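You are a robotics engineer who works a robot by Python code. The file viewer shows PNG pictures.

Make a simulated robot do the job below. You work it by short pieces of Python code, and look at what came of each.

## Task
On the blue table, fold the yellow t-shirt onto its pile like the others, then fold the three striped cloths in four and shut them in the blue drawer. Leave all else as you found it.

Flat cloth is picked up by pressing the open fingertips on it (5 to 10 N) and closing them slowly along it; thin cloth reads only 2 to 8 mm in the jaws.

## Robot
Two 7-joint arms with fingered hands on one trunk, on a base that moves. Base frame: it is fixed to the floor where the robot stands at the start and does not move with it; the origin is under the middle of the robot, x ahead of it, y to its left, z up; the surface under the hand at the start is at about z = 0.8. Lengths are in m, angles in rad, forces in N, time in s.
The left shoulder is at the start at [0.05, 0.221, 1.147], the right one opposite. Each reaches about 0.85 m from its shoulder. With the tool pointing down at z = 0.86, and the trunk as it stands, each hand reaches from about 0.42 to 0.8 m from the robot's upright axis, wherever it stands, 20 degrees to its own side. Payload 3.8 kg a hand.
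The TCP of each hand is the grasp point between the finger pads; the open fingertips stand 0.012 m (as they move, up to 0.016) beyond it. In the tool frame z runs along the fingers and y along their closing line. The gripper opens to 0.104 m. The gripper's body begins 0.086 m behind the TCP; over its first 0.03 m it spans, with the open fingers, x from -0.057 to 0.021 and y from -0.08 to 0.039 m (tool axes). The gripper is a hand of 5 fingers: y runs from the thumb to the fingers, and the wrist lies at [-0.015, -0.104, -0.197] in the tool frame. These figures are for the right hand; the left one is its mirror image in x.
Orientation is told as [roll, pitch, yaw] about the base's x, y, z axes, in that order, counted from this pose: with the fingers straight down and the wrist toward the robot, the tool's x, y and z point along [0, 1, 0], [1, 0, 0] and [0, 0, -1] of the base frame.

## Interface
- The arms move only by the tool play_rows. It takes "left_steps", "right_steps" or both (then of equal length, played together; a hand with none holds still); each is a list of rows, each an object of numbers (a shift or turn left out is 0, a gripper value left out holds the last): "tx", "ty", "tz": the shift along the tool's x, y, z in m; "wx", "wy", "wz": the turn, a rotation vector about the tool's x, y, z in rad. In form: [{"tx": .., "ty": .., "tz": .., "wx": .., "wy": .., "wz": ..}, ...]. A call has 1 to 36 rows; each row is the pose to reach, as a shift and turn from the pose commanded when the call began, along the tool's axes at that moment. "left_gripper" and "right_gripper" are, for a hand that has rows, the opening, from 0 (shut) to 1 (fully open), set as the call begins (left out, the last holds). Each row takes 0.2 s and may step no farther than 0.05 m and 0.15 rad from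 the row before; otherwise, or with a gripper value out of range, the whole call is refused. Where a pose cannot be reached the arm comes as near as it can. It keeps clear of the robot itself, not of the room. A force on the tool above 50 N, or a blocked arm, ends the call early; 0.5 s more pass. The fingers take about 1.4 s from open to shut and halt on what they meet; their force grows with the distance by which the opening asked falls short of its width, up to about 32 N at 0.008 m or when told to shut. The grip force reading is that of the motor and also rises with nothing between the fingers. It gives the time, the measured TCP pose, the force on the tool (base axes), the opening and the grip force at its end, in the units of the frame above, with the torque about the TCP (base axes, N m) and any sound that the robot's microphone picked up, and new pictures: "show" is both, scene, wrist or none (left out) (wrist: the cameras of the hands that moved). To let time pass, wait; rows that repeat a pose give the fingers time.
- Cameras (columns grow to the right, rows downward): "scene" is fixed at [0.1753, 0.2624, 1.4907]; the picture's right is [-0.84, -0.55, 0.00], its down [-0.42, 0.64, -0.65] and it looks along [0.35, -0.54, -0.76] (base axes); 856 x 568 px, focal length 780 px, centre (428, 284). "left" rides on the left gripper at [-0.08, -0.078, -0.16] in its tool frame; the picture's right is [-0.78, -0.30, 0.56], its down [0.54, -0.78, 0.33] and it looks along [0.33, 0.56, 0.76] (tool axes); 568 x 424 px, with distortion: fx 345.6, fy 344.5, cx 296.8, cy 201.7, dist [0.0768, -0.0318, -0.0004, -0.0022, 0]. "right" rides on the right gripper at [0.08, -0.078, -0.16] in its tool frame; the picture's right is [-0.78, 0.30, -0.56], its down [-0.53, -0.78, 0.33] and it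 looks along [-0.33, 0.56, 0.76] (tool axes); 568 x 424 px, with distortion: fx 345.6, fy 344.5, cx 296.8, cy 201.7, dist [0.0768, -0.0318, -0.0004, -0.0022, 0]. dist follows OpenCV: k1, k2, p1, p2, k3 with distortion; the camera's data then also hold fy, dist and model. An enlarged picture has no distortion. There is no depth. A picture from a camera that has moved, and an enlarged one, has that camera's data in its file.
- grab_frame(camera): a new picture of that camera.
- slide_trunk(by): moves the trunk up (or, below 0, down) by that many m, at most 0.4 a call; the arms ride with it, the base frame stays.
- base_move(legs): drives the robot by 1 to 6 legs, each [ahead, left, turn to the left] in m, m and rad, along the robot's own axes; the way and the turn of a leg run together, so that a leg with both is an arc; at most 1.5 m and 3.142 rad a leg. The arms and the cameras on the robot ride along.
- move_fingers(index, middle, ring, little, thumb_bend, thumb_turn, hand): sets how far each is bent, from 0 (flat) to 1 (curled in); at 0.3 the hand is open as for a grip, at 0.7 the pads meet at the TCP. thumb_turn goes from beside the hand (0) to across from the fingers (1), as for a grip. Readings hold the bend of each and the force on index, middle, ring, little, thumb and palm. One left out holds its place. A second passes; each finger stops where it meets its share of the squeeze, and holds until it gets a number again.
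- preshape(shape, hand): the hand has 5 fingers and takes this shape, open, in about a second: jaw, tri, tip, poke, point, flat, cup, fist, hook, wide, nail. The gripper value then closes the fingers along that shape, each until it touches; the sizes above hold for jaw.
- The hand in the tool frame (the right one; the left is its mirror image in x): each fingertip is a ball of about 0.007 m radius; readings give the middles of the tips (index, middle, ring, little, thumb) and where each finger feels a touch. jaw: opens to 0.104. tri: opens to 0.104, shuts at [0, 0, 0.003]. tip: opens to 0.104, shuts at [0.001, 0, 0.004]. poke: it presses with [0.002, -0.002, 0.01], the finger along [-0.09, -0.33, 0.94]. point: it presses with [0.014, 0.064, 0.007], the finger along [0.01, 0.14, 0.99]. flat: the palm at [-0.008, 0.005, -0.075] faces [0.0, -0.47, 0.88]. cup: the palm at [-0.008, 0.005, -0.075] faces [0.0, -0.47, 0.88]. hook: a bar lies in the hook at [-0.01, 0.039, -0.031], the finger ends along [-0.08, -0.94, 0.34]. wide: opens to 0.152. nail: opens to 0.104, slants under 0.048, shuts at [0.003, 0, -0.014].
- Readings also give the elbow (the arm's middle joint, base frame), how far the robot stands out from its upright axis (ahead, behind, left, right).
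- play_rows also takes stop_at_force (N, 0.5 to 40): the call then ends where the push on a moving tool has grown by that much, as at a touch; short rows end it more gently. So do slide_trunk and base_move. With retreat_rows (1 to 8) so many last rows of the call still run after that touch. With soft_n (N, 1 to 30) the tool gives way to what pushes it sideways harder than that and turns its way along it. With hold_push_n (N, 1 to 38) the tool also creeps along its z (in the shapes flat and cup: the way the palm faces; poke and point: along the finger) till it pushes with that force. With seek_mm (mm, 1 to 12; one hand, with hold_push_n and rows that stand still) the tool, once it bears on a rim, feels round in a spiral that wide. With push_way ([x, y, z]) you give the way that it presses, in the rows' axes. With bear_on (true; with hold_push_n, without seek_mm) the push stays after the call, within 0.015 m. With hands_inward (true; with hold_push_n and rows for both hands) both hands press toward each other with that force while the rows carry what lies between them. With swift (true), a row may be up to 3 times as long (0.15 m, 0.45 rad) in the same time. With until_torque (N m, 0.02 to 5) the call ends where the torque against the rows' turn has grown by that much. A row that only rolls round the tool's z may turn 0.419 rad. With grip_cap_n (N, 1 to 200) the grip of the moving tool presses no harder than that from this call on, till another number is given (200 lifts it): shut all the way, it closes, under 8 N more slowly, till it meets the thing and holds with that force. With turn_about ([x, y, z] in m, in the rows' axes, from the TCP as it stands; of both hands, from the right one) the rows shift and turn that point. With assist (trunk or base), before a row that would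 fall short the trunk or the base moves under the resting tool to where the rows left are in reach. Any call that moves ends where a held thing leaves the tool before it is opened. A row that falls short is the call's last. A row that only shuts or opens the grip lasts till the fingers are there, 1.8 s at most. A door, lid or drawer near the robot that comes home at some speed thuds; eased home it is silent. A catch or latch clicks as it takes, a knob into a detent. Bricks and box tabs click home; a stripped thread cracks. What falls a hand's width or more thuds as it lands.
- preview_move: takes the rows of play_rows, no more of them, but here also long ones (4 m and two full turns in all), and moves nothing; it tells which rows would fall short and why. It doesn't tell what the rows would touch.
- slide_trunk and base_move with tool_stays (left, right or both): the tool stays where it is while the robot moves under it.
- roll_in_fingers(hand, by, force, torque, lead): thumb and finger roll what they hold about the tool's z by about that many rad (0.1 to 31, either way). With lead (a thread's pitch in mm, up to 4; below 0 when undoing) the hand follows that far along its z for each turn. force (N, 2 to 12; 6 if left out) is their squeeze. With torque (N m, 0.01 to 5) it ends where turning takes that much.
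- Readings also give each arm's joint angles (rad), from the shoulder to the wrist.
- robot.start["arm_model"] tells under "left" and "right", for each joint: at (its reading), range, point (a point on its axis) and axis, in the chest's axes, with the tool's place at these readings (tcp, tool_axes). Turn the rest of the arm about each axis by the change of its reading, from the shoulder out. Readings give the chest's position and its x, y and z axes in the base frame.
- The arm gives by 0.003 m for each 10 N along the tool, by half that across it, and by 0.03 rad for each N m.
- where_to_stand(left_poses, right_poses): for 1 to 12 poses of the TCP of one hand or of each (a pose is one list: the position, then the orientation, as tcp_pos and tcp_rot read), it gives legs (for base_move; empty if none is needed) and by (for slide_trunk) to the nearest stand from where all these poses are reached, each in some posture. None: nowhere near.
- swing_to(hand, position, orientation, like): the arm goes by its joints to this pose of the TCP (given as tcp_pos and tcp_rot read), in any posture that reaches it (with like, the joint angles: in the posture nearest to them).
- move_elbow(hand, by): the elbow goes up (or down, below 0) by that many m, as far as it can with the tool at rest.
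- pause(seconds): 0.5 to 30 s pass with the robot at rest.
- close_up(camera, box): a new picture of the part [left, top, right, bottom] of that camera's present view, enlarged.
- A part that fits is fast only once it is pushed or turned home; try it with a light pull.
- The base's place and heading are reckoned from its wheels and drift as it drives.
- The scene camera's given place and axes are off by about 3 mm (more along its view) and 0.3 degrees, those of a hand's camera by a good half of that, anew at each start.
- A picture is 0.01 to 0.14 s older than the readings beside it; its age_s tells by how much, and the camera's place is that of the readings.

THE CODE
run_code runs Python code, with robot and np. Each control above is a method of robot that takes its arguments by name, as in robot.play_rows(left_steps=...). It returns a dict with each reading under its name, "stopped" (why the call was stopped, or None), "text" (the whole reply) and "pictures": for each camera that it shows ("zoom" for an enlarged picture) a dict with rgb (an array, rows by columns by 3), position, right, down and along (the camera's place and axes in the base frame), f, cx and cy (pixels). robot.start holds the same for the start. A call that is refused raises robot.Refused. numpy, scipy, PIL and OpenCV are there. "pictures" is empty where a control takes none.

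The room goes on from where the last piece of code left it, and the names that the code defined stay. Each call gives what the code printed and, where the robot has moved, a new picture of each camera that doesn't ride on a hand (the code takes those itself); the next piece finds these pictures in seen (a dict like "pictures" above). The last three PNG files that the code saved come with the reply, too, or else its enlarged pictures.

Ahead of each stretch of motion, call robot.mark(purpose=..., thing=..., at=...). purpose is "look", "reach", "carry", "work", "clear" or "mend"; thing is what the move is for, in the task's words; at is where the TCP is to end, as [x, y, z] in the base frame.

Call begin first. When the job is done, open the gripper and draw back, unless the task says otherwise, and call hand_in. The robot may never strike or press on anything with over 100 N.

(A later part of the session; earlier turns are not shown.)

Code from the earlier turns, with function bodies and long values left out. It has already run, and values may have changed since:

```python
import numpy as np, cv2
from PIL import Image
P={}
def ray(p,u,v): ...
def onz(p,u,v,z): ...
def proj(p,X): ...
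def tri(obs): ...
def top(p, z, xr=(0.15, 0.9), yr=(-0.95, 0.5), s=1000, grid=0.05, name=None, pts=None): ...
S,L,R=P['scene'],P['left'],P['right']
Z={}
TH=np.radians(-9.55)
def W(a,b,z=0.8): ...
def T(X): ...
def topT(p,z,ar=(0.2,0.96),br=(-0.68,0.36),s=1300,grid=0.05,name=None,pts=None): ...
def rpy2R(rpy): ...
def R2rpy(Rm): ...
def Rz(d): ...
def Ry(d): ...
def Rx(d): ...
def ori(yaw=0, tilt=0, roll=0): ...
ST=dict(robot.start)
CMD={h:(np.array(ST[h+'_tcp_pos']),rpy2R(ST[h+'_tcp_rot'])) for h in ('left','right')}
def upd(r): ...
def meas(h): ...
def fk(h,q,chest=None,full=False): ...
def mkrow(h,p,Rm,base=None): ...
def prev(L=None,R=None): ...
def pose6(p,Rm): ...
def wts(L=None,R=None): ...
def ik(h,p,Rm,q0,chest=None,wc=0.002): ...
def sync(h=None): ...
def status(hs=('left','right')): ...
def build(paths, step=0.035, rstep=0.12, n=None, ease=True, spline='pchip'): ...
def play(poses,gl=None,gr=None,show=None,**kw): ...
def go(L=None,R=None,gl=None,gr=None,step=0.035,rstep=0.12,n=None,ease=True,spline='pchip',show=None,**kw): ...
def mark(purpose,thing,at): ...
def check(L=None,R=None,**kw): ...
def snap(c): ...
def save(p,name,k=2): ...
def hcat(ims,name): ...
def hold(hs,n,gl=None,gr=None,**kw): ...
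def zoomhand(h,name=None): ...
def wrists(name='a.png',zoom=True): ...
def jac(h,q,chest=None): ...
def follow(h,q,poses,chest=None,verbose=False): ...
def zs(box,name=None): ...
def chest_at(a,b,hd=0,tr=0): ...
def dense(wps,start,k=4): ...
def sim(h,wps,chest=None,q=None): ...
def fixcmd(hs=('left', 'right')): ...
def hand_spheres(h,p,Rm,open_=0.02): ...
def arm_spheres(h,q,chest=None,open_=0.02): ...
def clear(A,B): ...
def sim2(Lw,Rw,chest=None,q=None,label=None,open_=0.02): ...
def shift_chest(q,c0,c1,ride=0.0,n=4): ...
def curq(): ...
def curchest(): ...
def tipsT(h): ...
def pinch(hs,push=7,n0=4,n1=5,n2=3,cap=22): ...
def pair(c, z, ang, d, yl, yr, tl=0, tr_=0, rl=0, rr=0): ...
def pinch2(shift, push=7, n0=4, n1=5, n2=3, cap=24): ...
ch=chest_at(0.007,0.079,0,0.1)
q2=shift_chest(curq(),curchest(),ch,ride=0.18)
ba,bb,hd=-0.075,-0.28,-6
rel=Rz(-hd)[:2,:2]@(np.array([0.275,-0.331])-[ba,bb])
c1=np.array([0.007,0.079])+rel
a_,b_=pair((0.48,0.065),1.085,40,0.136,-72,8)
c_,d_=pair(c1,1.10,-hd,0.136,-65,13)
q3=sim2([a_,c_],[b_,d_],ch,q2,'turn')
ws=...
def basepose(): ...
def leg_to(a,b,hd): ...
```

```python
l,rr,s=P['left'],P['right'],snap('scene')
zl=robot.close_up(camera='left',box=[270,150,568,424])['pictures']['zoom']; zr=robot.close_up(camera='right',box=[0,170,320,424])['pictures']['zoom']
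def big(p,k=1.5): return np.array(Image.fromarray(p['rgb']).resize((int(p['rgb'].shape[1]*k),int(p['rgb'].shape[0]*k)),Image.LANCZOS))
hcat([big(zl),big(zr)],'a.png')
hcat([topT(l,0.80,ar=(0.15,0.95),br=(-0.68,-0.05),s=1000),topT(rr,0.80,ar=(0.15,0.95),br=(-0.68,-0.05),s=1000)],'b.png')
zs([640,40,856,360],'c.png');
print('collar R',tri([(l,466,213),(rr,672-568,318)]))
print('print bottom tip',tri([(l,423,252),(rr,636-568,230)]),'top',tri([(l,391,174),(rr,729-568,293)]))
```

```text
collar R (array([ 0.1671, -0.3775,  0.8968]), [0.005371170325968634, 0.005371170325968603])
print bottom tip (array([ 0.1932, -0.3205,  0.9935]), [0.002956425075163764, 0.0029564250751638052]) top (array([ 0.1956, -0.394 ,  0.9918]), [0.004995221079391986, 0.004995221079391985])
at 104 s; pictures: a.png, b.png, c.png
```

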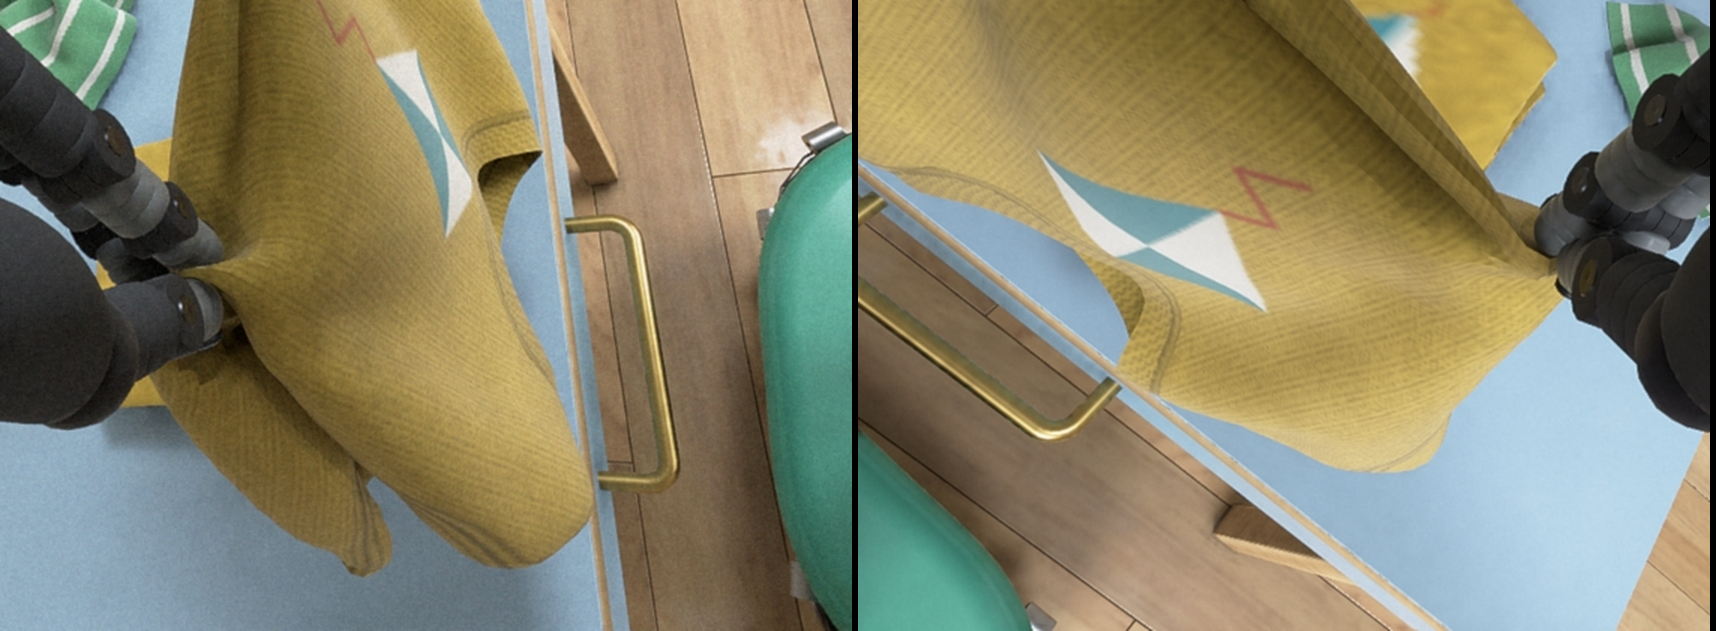

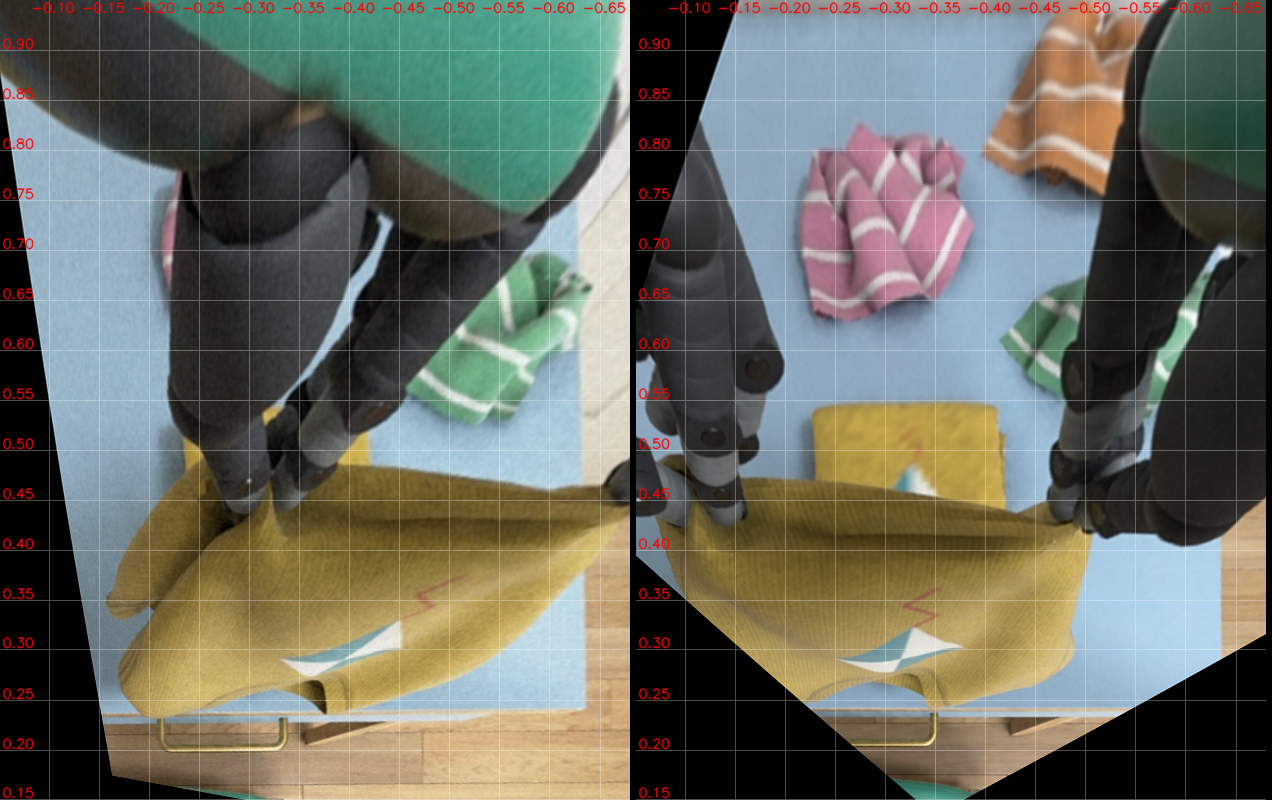

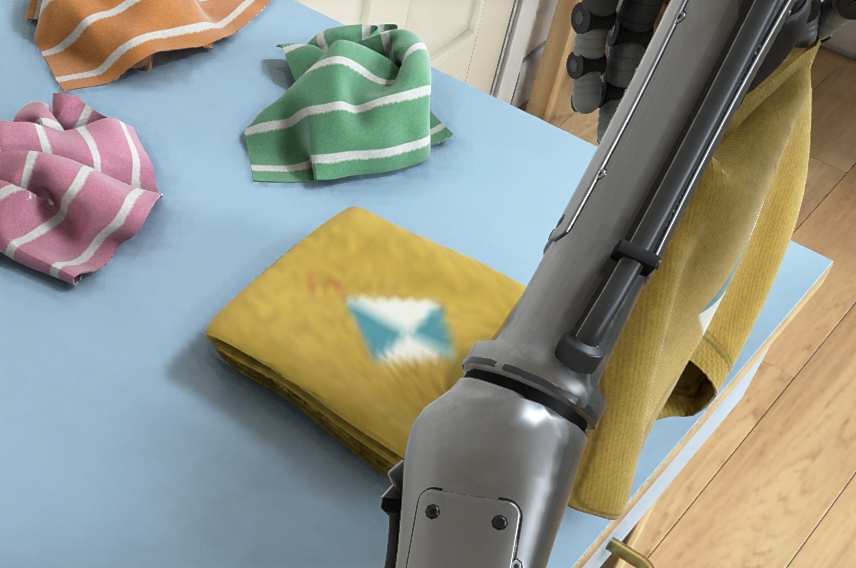

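```python
sz=zs([640,40,856,360])
def zuv(u,v,off=0,k=1.5): return (u-off)/k,v/k
print('cams',T(zl['position']),T(zr['position']))
print('collar R',[ (T(x[0]),x[1]) for x in [tri([(sz,717,390),(zl,*zuv(542,152)),(zr,*zuv(1118,370,858))])]])
print('shoulder L',[ (T(x[0]),x[1]) for x in [tri([(sz,612,519),(zl,*zuv(535,565))])]])
print('print L',[ (T(x[0]),x[1]) for x in [tri([(sz,702,325),(zl,*zuv(446,235)),(zr,*zuv(1041,152,858))])]])
print('handle',[ (T(x[0]),x[1]) for x in [tri([(S,718,347),(zl,*zuv(567,225)),(zr,*zuv(1115,385,858))]),tri([(S,655,422),(zl,*zuv(600,480))])]])
```

```text
cams [ 0.1711 -0.2188  1.2609] [ 0.1834 -0.3299  1.2621]
collar R [(array([ 0.2267, -0.3414,  0.9036]), [0.0010093795839078985, 0.0027142159862384714, 0.0017126368816411744])]
shoulder L [(array([ 0.2269, -0.1869,  0.9422]), [0.007274353174857059, 0.007274353174857077])]
print L [(array([ 0.2424, -0.2848,  0.992 ]), [0.0034195085892950935, 0.0012830337622837112, 0.003406508922185519])]
handle [(array([ 0.2434, -0.3523,  0.7258]), [0.0012209175400735722, 0.002610849698393978, 0.001428012823370002]), (array([ 0.2423, -0.2111,  0.727 ]), [0.002407247813412975, 0.0024072478134128756])]
at 104 s; pictures: 202_zoom.png
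```

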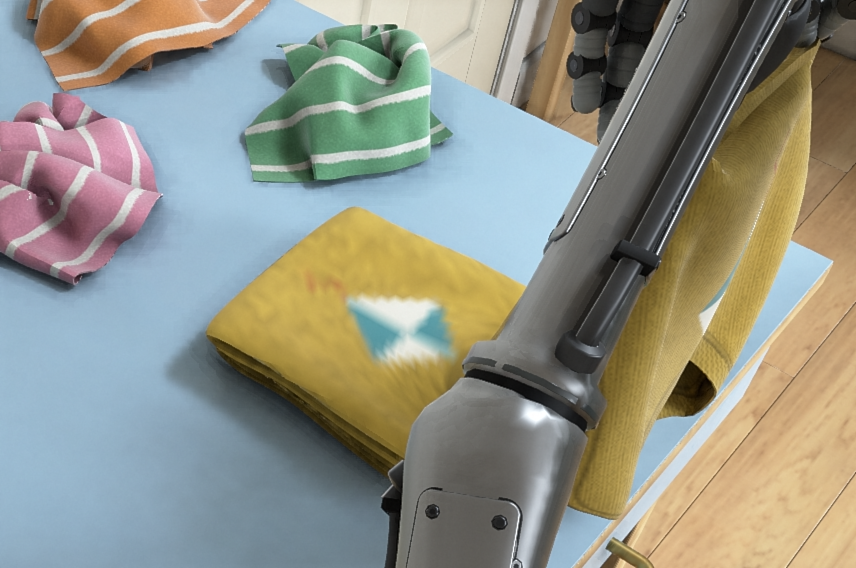

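```python
d=0.137
ws=[pair((0.283,-0.358),1.068,3,d,-67,11),pair((0.335,-0.364),1.038,5,d,-68,10),pair((0.415,-0.358),0.998,5,d,-68,9,0,-7,-4,0),pair((0.478,-0.35),0.935,4,d,-68,8,0,-14,-9,0),pair((0.502,-0.346),0.885,3,d,-68,8,0,-18,-13,0)]
Lw=[w[0] for w in ws];Rw=[w[1] for w in ws]
sim2(Lw,Rw); check(L=Lw,R=Rw)
```

```text
l: err 0.000@4 marg 0.20 j4@0 elb [0.2  0.02 1.1 ] | r: err 0.000@4 marg 0.05 j4@0 elb [ 0.13 -0.64  1.1 ] |  clear (0.059, 11, 11) @ 0
12 rows; every row is in reach
at 104 s; pictures: scene
```

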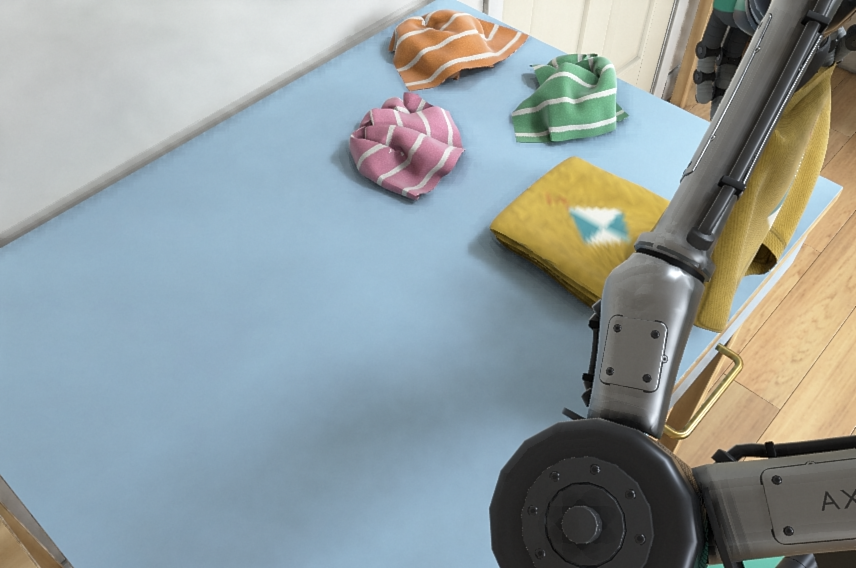

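```python
mark('carry','yellow t-shirt',W(0.51,-0.277,0.862))
go(L=Lw,R=Rw,step=0.018); status(); wrists('a.png',False); sz=zs([440,100,780,380],'b.png')
hcat([topT(sz,0.845,ar=(0.22,0.6),br=(-0.52,-0.14),s=1400),topT(P['left'],0.845,ar=(0.22,0.6),br=(-0.52,-0.14),s=1400),topT(P['right'],0.845,ar=(0.22,0.6),br=(-0.52,-0.14),s=1400)],'c.png')
```

```text
left T [ 0.4987 -0.276   0.8854] cmd [ 0.4984 -0.2776  0.885 ] yaw/tilt/roll [-64.8   0.2 -13.1] F [-0.5 -0.4  0.6] w 0.0 gf 23.7 ff [0.0, 0.0, 0.0, 0.0, 0.0, 0.0] q [0.953, 0.311, -0.822, 0.981, 1.349, -1.175, -0.651]
right T [ 0.506  -0.4121  0.8853] cmd [ 0.5056 -0.4144  0.885 ] yaw/tilt/roll [ 11.  -18.1  -0.3] F [-0.4  1.8 -0.9] w 0.0 gf 24.2 ff [0.0, 0.0, 0.0, 0.1, 0.1, 0.0] q [1.026, 0.25, -0.941, 1.049, 0.749, -1.314, 0.311]
t 108.2 stopped None base [-0.0745 -0.2737] -5.46 chest [-0.0906 -0.2732  1.2544] bow 2.7 [-0.325, 0.131]
at 108 s; pictures: scene, a.png, b.png, c.png
```

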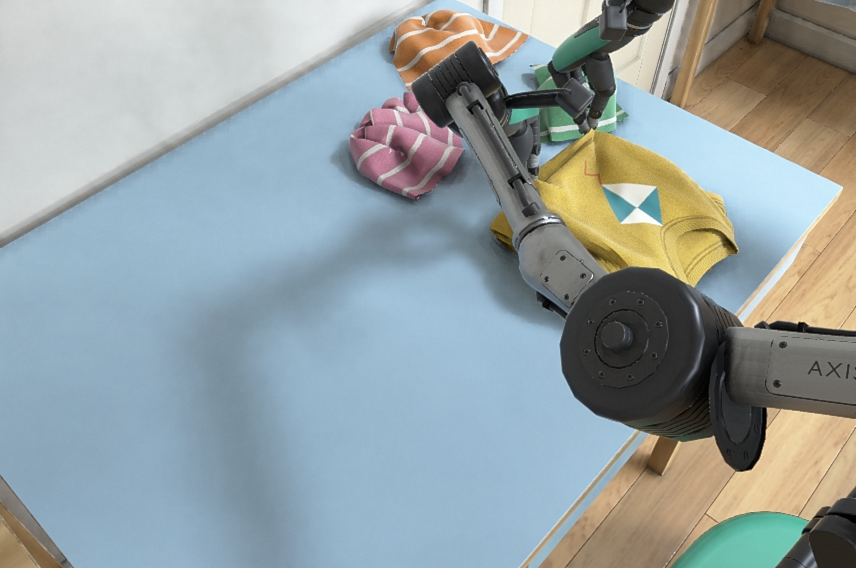

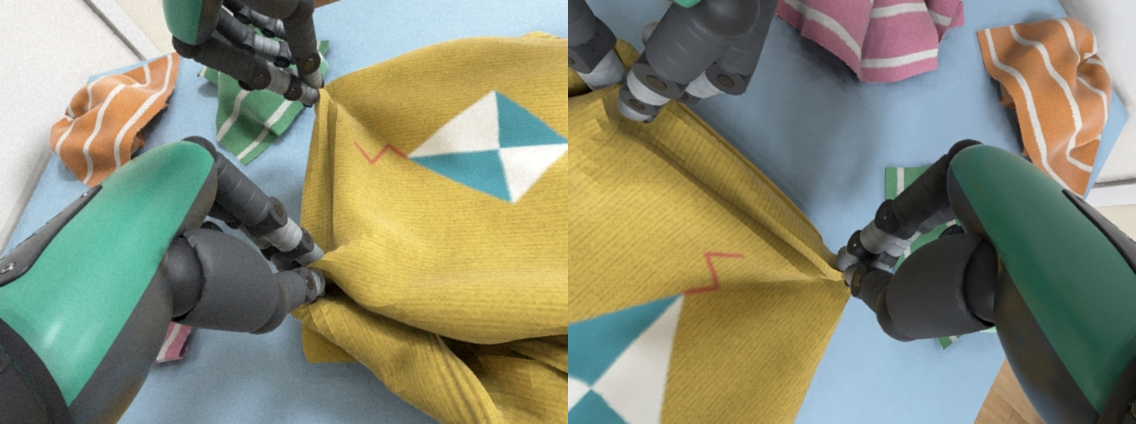

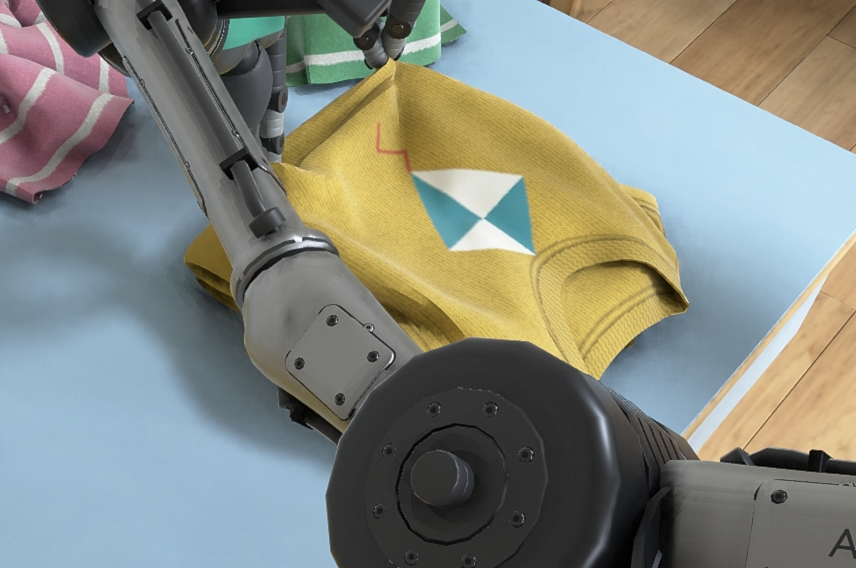

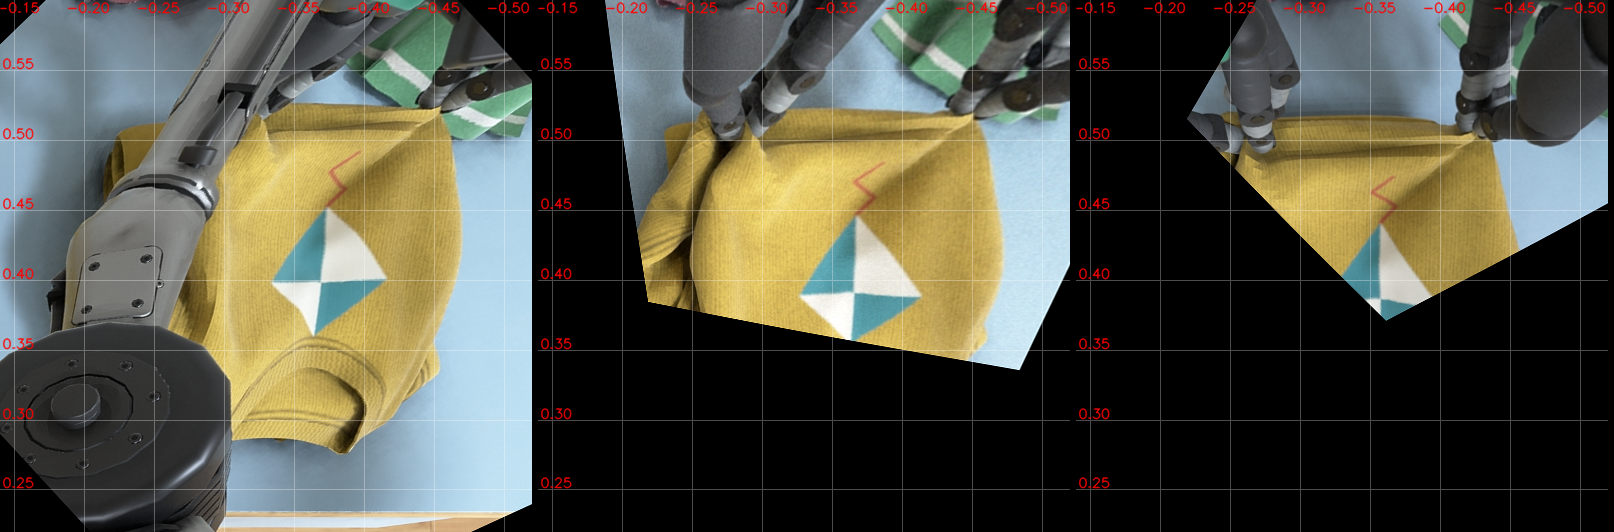

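```python
zl=robot.close_up(camera='left',box=[270,200,568,424])['pictures']['zoom']; zr=robot.close_up(camera='right',box=[0,40,320,424])['pictures']['zoom']
hcat([big(zl),big(zr)],'a.png')
l,rr=P['left'],P['right']
for n,o in dict(kitetip=[(sz,411,172),(l,409,158),(rr,685-568,293)],kitec=[(sz,482,218),(l,499,148),(rr,592-568,390)],kiteR=[(sz,524,176),(l,496,91)],kiteL=[(sz,447,251),(l,510,204)]).items():
    x=tri(o); print(n,T(x[0]),np.round(x[1],4))
print(T(ST['left_elbow']))
```

```text
kitetip [ 0.4433 -0.356   0.862 ] [0.0003 0.0005 0.0002]
kitec [ 0.3927 -0.3565  0.8589] [0.0013 0.0007 0.0015]
kiteR [ 0.3914 -0.3941  0.8661] [0.0003 0.0003]
kiteL [ 0.3929 -0.3195  0.8588] [0.0003 0.0003]
[ 0.2119 -0.0119  1.0931]
at 108 s; pictures: a.png
```

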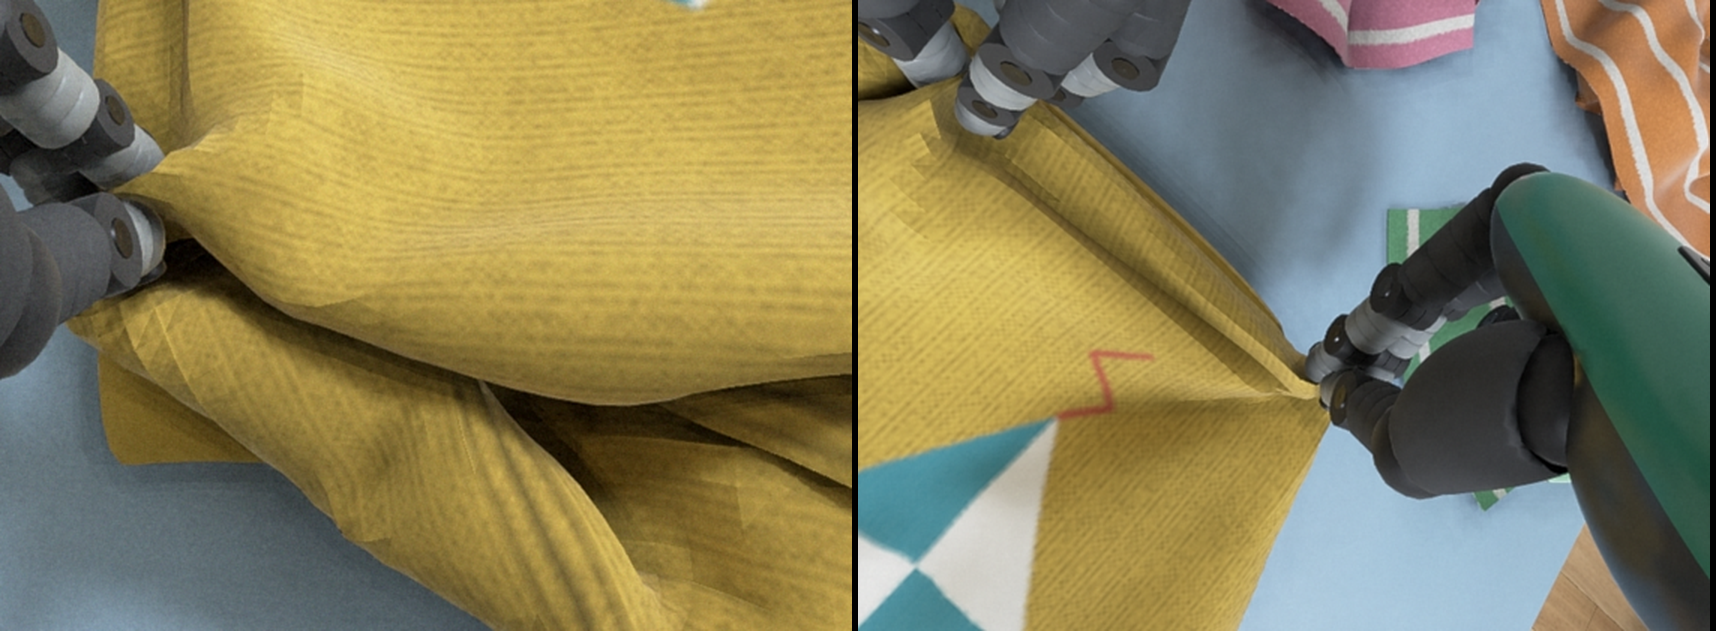

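```python
ws=[pair((0.511,-0.331),0.875,1,0.141,-68,8,0,-20,-14,0),pair((0.515,-0.325),0.858,0,0.143,-68,8,0,-20,-15,0)]
Lw=[w[0] for w in ws];Rw=[w[1] for w in ws]
Lo=[(W(0.519,-0.25,0.861),Lw[-1][1]),(W(0.525,-0.24,0.868),Lw[-1][1]),(W(0.53,-0.20,0.91),ori(-60,0,-5)),(W(0.50,-0.12,0.95),ori(-60,5))]
Ro=[(W(0.518,-0.3965,0.861),Rw[-1][1]),(W(0.53,-0.398,0.868),Rw[-1][1]),(W(0.535,-0.41,0.91),ori(15,-8)),(W(0.50,-0.47,0.95),ori(35,5))]
sim2(Lw+Lo,Rw+Ro); check(L=Lw+Lo,R=Rw+Ro)
go(L=Lw,R=Rw,step=0.012); status()
mark('clear','yellow t-shirt',Lo[-1][0])
def release(L=None,R=None,g=0.25,nwait=2,**kw):
    # first waypoint: held while the fingers open; the rest: the way out, in the same call
    paths={h:w for h,w in (('left',L),('right',R)) if w}
    first=build({h:w[:1] for h,w in paths.items()},n=nwait,ease=False)
    old=dict(CMD)
    for h in paths: CMD[h]=first[h][-1]
    rest=build({h:w[1:] for h,w in paths.items()},**kw); CMD.update(old)
    return play({h:first[h]+rest[h] for h in paths},g if L else None,g if R else None)
release(Lo,Ro,step=0.025); status(); wrists('a.png',False); sz=zs([440,100,780,380],'b.png')
```

```text
l: err 0.000@4 marg 0.25 j4@3 elb [0.18 0.08 1.1 ] | r: err 0.000@4 marg 0.41 j4@3 elb [ 0.14 -0.63  1.1 ] |  clear (0.067, 6, 11) @ 0
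9 rows; every row is in reach
left T [ 0.5151 -0.252   0.8595] cmd [ 0.515  -0.2535  0.858 ] yaw/tilt/roll [-67.9   0.1 -15.2] F [-1.1 -2.   2.3] w 0.0 gf 24.1 ff [0.0, 0.1, 0.1, 0.0, 0.1, 0.0] q [1.038, 0.206, -0.784, 0.625, 1.422, -1.22, -0.929]
right T [ 0.5152 -0.3943  0.858 ] cmd [ 0.515  -0.3965  0.858 ] yaw/tilt/roll [  7.8 -20.3  -0.1] F [-0.5  1.6 -0.2] w 0.0 gf 24.4 ff [0.1, 0.0, 0.0, 0.1, 0.0, 0.0] q [1.059, 0.119, -0.955, 0.817, 0.726, -1.255, 0.318]
t 109.8 stopped None base [-0.0745 -0.2737] -5.46 chest [-0.0911 -0.2735  1.2544] bow 2.7 [-0.325, 0.131]
left T [ 0.5008 -0.1183  0.9498] cmd [ 0.5  -0.12  0.95] yaw/tilt/roll [-59.8   5.1  -0.1] F [-0.4  0.3  0.2] w 0.0277 gf 0.0 ff [0.0, 0.1, 0.1, 0.0, 0.0, 0.0] q [0.775, 0.792, -0.665, 1.477, 1.412, -1.107, -0.642]
right T [ 0.5006 -0.4677  0.95  ] cmd [ 0.5  -0.47  0.95] yaw/tilt/roll [35.   4.9  0.1] F [ 1.5  1.7 -0.1] w 0.0266 gf 0.0 ff [0.0, 0.1, 0.1, 0.0, 0.1, 0.0] q [0.864, 0.635, -0.791, 1.478, 1.079, -1.023, -0.182]
t 112.5 stopped None base [-0.0745 -0.2737] -5.46 chest [-0.0904 -0.2735  1.2543] bow 2.7 [-0.325, 0.131]
at 112 s; pictures: scene, a.png, b.png
```

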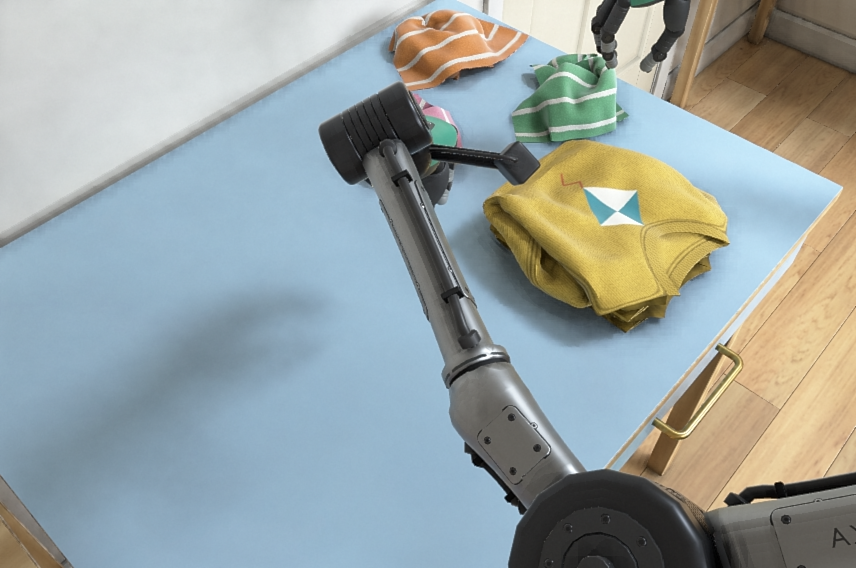

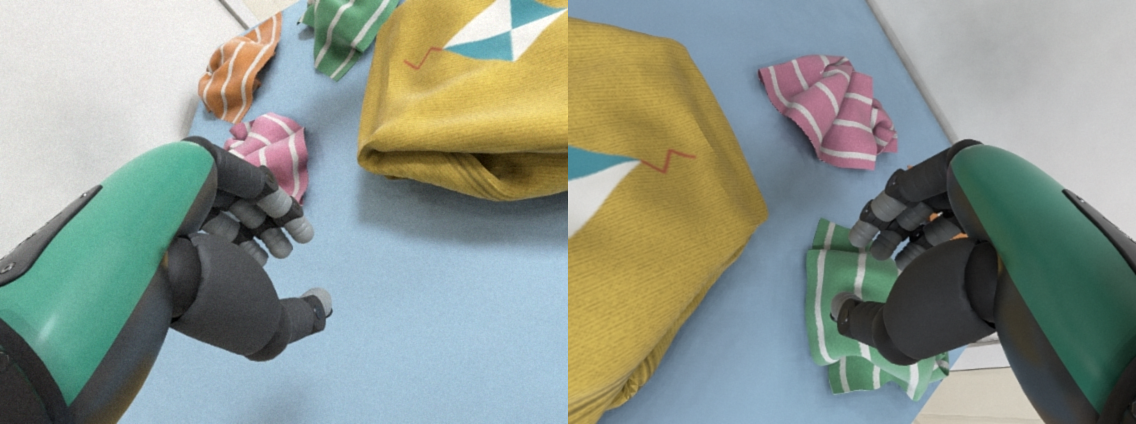

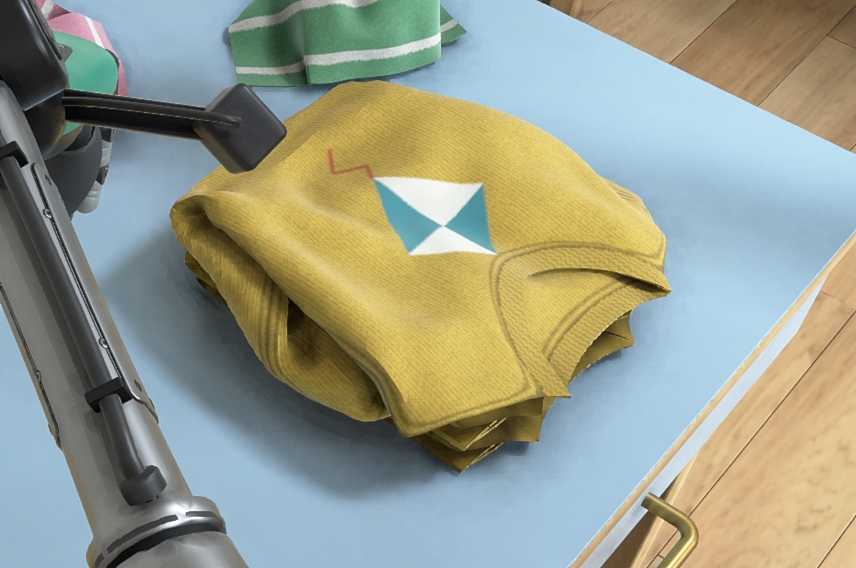

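```python
l,rr=P['left'],P['right']
box=[(0.524,-0.24),(0.524,-0.418),(0.325,-0.422),(0.325,-0.24),(0.30,-0.281),(0.30,-0.382)]
hcat([topT(sz,0.845,ar=(0.22,0.6),br=(-0.52,-0.14),s=1500,pts=box),topT(l,0.83,ar=(0.22,0.6),br=(-0.52,-0.14),s=1500,pts=box),topT(rr,0.84,ar=(0.22,0.6),br=(-0.52,-0.14),s=1500,pts=box)],'c.png')
for n,o in dict(kitetip=[(sz,374,177),(l,443,49),(rr,641-568,161)],kiteL=[(sz,411,255),(l,513,61)],foldL=[(sz,171,213),(l,358,158)],zig=[(sz,331,150),(l,405,62),(rr,696-568,157)]).items():
    x=tri(o); print(n,T(x[0]),np.round(x[1],4))
zl=robot.close_up(camera='left',box=[340,60,568,230])['pictures']['zoom']; zr=robot.close_up(camera='right',box=[0,200,240,424])['pictures']['zoom']
hcat([big(zl),big(zr)],'a.png'); zs([470,170,680,340],'b.png');
```

```text
kitetip [ 0.4568 -0.3382  0.8627] [0.0005 0.0007 0.0003]
kiteL [ 0.4078 -0.3076  0.8556] [0.0011 0.0011]
foldL [ 0.5553 -0.2756  0.8136] [0.0006 0.0006]
zig [ 0.4911 -0.342   0.8601] [0.0009 0.001  0.0001]
at 112 s; pictures: c.png, a.png, b.png
```

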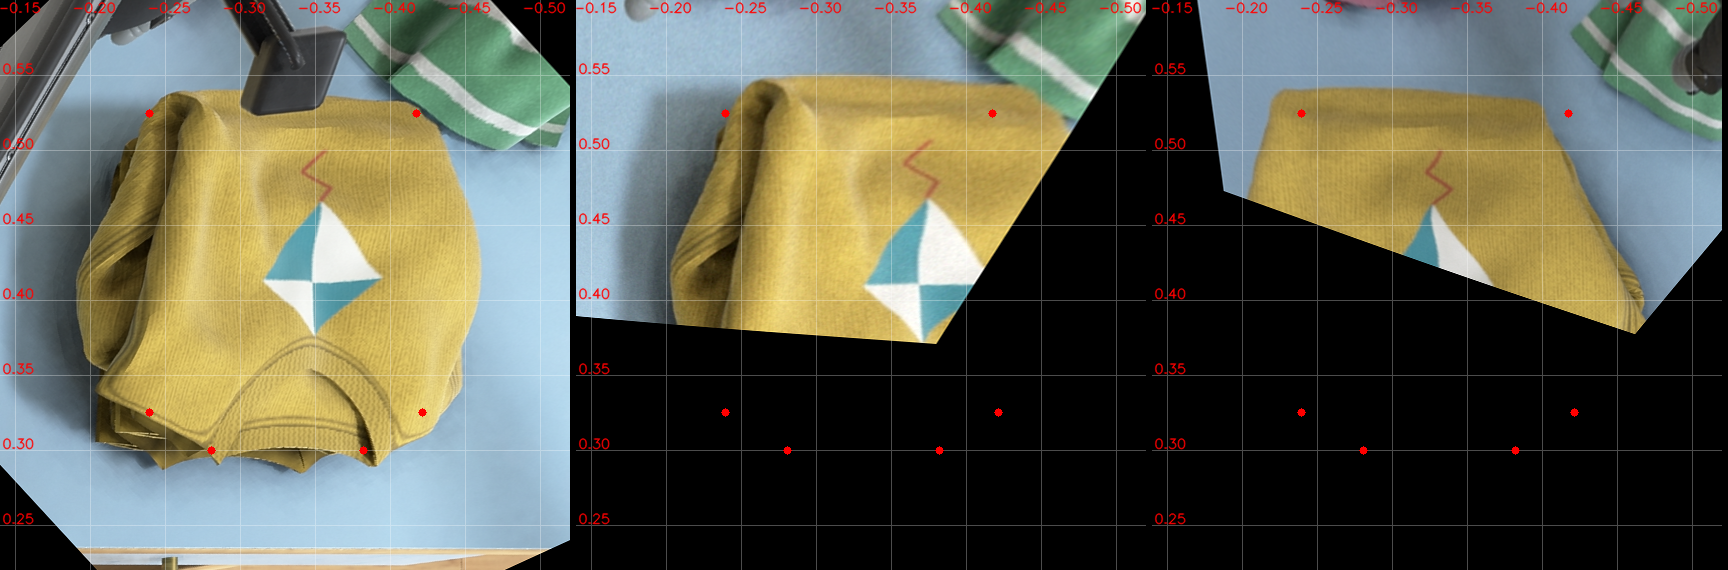

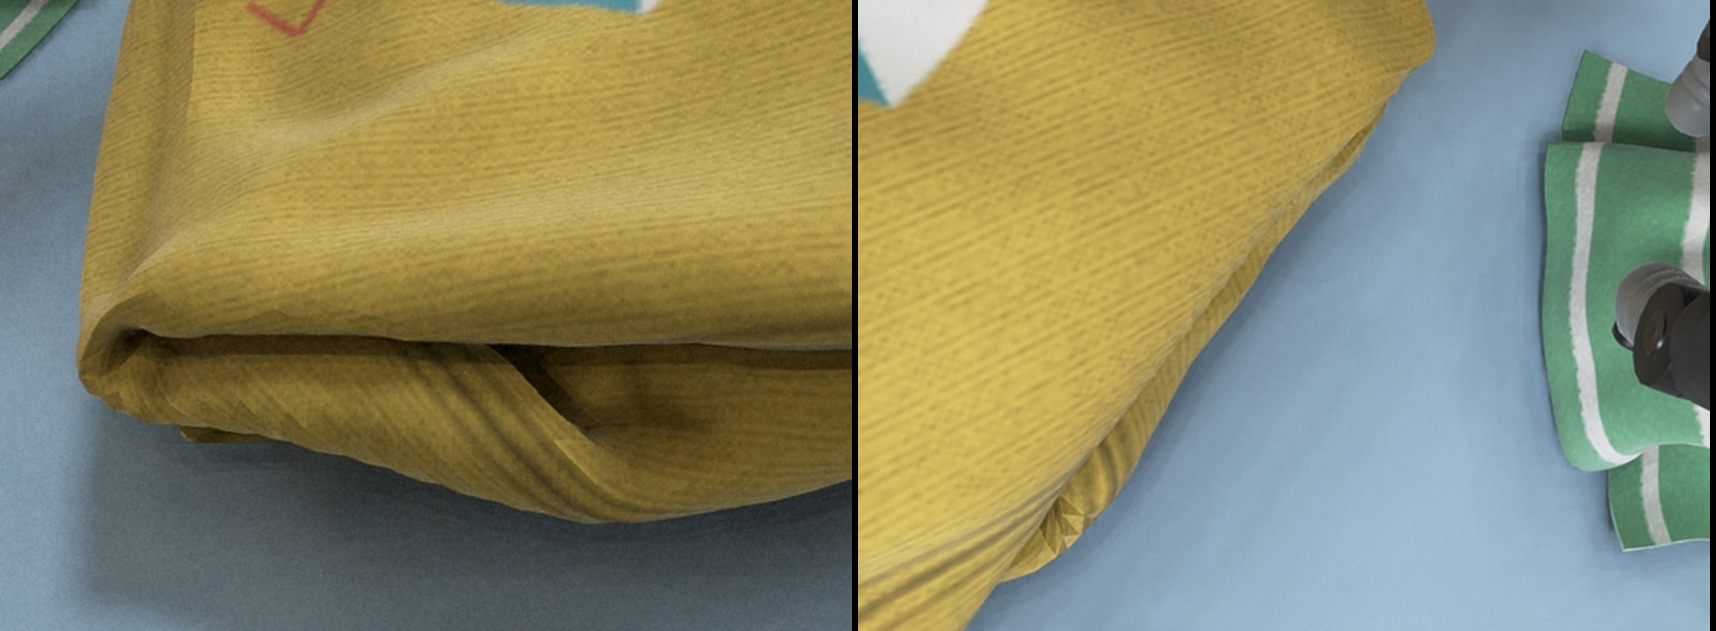

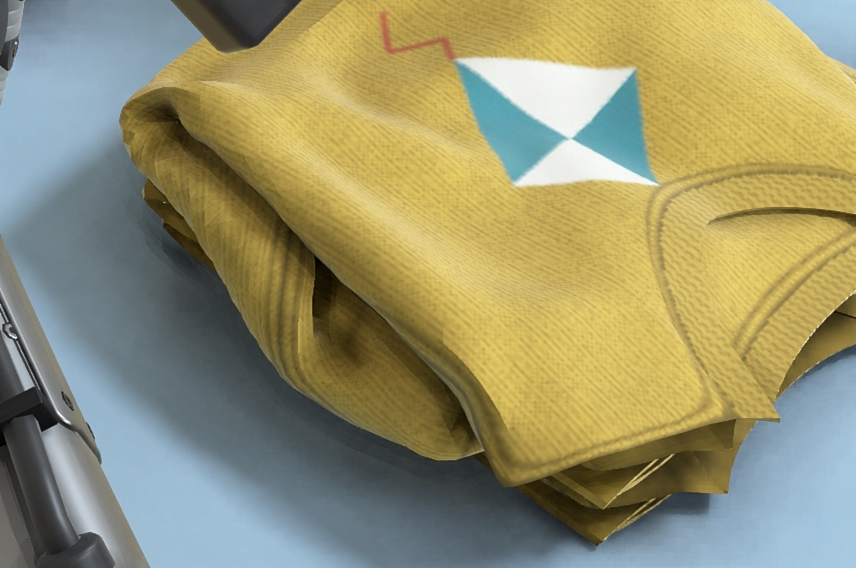

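```python
zr=robot.close_up(camera='right',box=[170,40,350,190])['pictures']['zoom']; zl=robot.close_up(camera='left',box=[180,0,400,210])['pictures']['zoom']
hcat([big(zr),big(zl)],'a.png')
hcat([topT(zr,0.805,ar=(0.58,0.86),br=(-0.45,-0.17),s=2200),topT(Z['cl'],0.805,ar=(0.58,0.86),br=(-0.45,-0.17),s=2200),topT(sz0 if 'sz0' in globals() else R,0.805,ar=(0.58,0.86),br=(-0.45,-0.17),s=2200)],'b.png')
zg=robot.close_up(camera='right',box=[220,200,400,410])['pictures']['zoom']
zo=zs([370,0,650,160],'c.png')
```

```text
at 112 s; pictures: a.png, b.png, c.png
```

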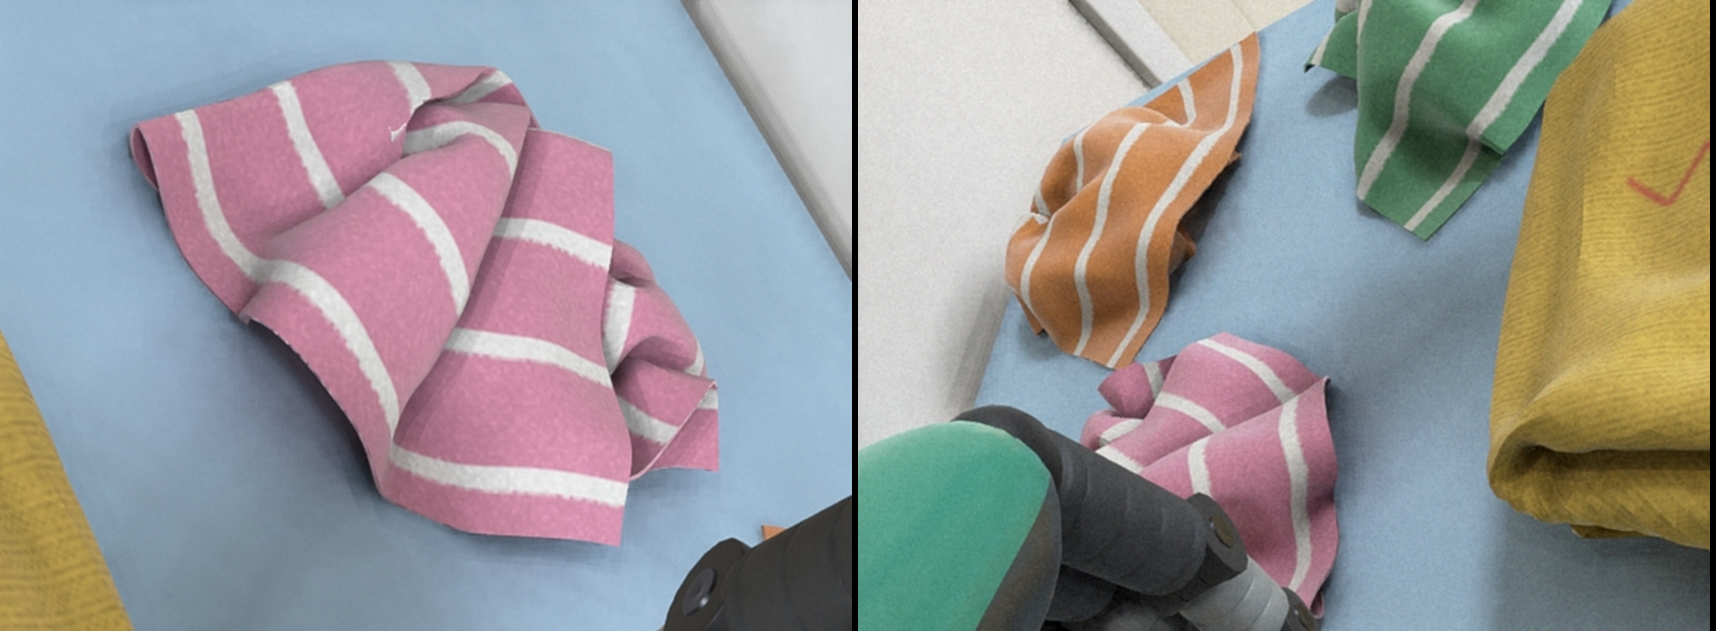

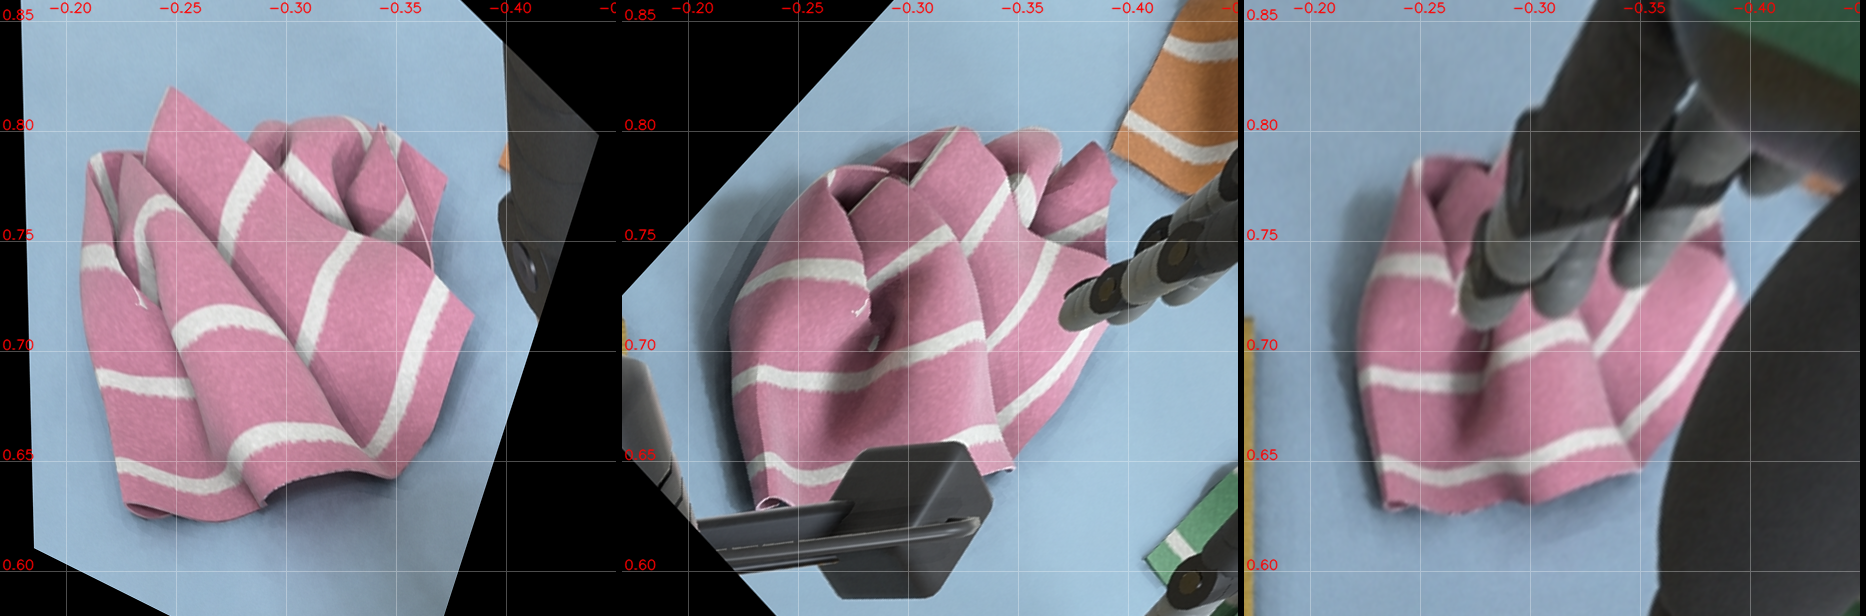

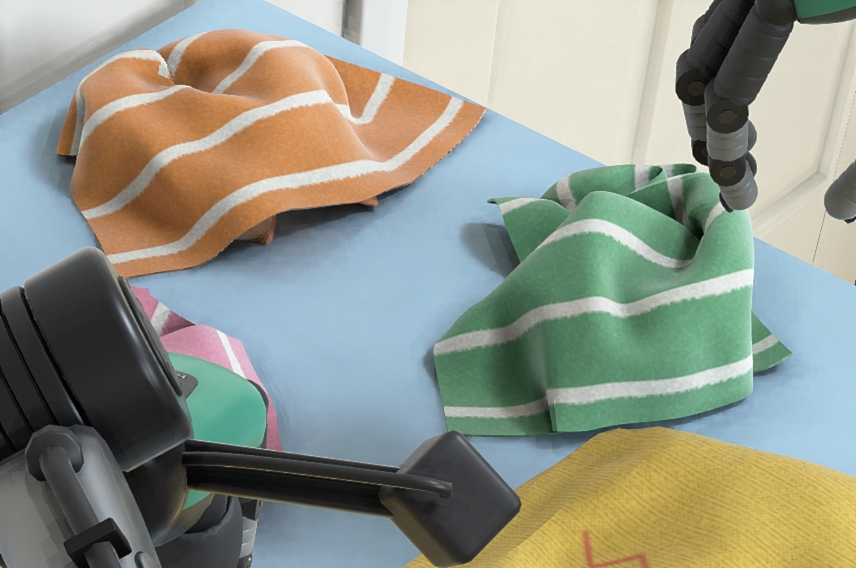

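```python
cl=Z['cl']
def TT(o):
    x=tri(o); return T(x[0]),np.round(x[1],4)
print('pink C1',TT([(zr,*zuv(620,546)),(R,650/2,536/2)]), T(onz(zr,*zuv(620,546),0.802)))
print('pink kink',TT([(zr,*zuv(386,495)),(cl,364,396),(zl,*zuv(1328,378,858))]))
print('pink curl',TT([(zr,*zuv(133,130)),(cl,232,520)]))
print('pink C3',TT([(zr,*zuv(718,470)),(zl,*zuv(1098,385,858))]), T(onz(zr,*zuv(718,470),0.802)))
oe=[(108,268),(125,277),(200,266),(240,238),(280,212),(370,199),(430,170),(487,107)]
Pts=np.array([T(onz(zo,u,v,z)) for (u,v),z in zip(oe,[.802,.802,.802,.81,.82,.81,.803,.802])]); print(Pts)
print('orange L',TT([(cl,215,242),(zl,*zuv(1123,370,858))]),'orange R',TT([(zo,487,107),(zl,*zuv(1257,32,858))]))
print('green L',TT([(zo,447,434),(zl,*zuv(1427,240,858))]),T(onz(cl,497,375,0.802)),'green R',T(onz(zo,792,354,0.802)),'green far',TT([(zo,487,200),(zl,*zuv(1305,70,858))]))
```

```text
pink C1 (array([ 0.6833, -0.3766,  0.7986]), array([0.0298, 0.0298])) [ 0.7205 -0.385   0.802 ]
pink kink (array([ 0.6475, -0.348 ,  0.8036]), array([0.0017, 0.0014, 0.0024]))
pink curl (array([ 0.6271, -0.2312,  0.8099]), array([0.0017, 0.0017]))
pink C3 (array([ 0.789 , -0.3719,  0.8098]), array([0.0096, 0.0096])) [ 0.7834 -0.3723  0.802 ]
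[[ 0.8055 -0.397   0.802 ]
 [ 0.7945 -0.3974  0.802 ]
 [ 0.774  -0.4282  0.802 ]
 [ 0.7675 -0.4496  0.81  ]
 [ 0.758  -0.4675  0.82  ]
 [ 0.7421 -0.5169  0.81  ]
 [ 0.7422 -0.565   0.803 ]
 [ 0.7571 -0.6307  0.802 ]]
orange L (array([ 0.7817, -0.3802,  0.8149]), array([0.0008, 0.0008])) orange R (array([ 0.7525, -0.6191,  0.8095]), array([0.0028, 0.0028]))
green L (array([ 0.5953, -0.3905,  0.8214]), array([0.0005, 0.0005])) [ 0.6085 -0.4102  0.802 ] green R [ 0.5267 -0.5637  0.802 ] green far (array([ 0.6891, -0.5372,  0.8239]), array([0.0015, 0.0015]))
at 112 s; pictures: none, as the robot has not moved
```

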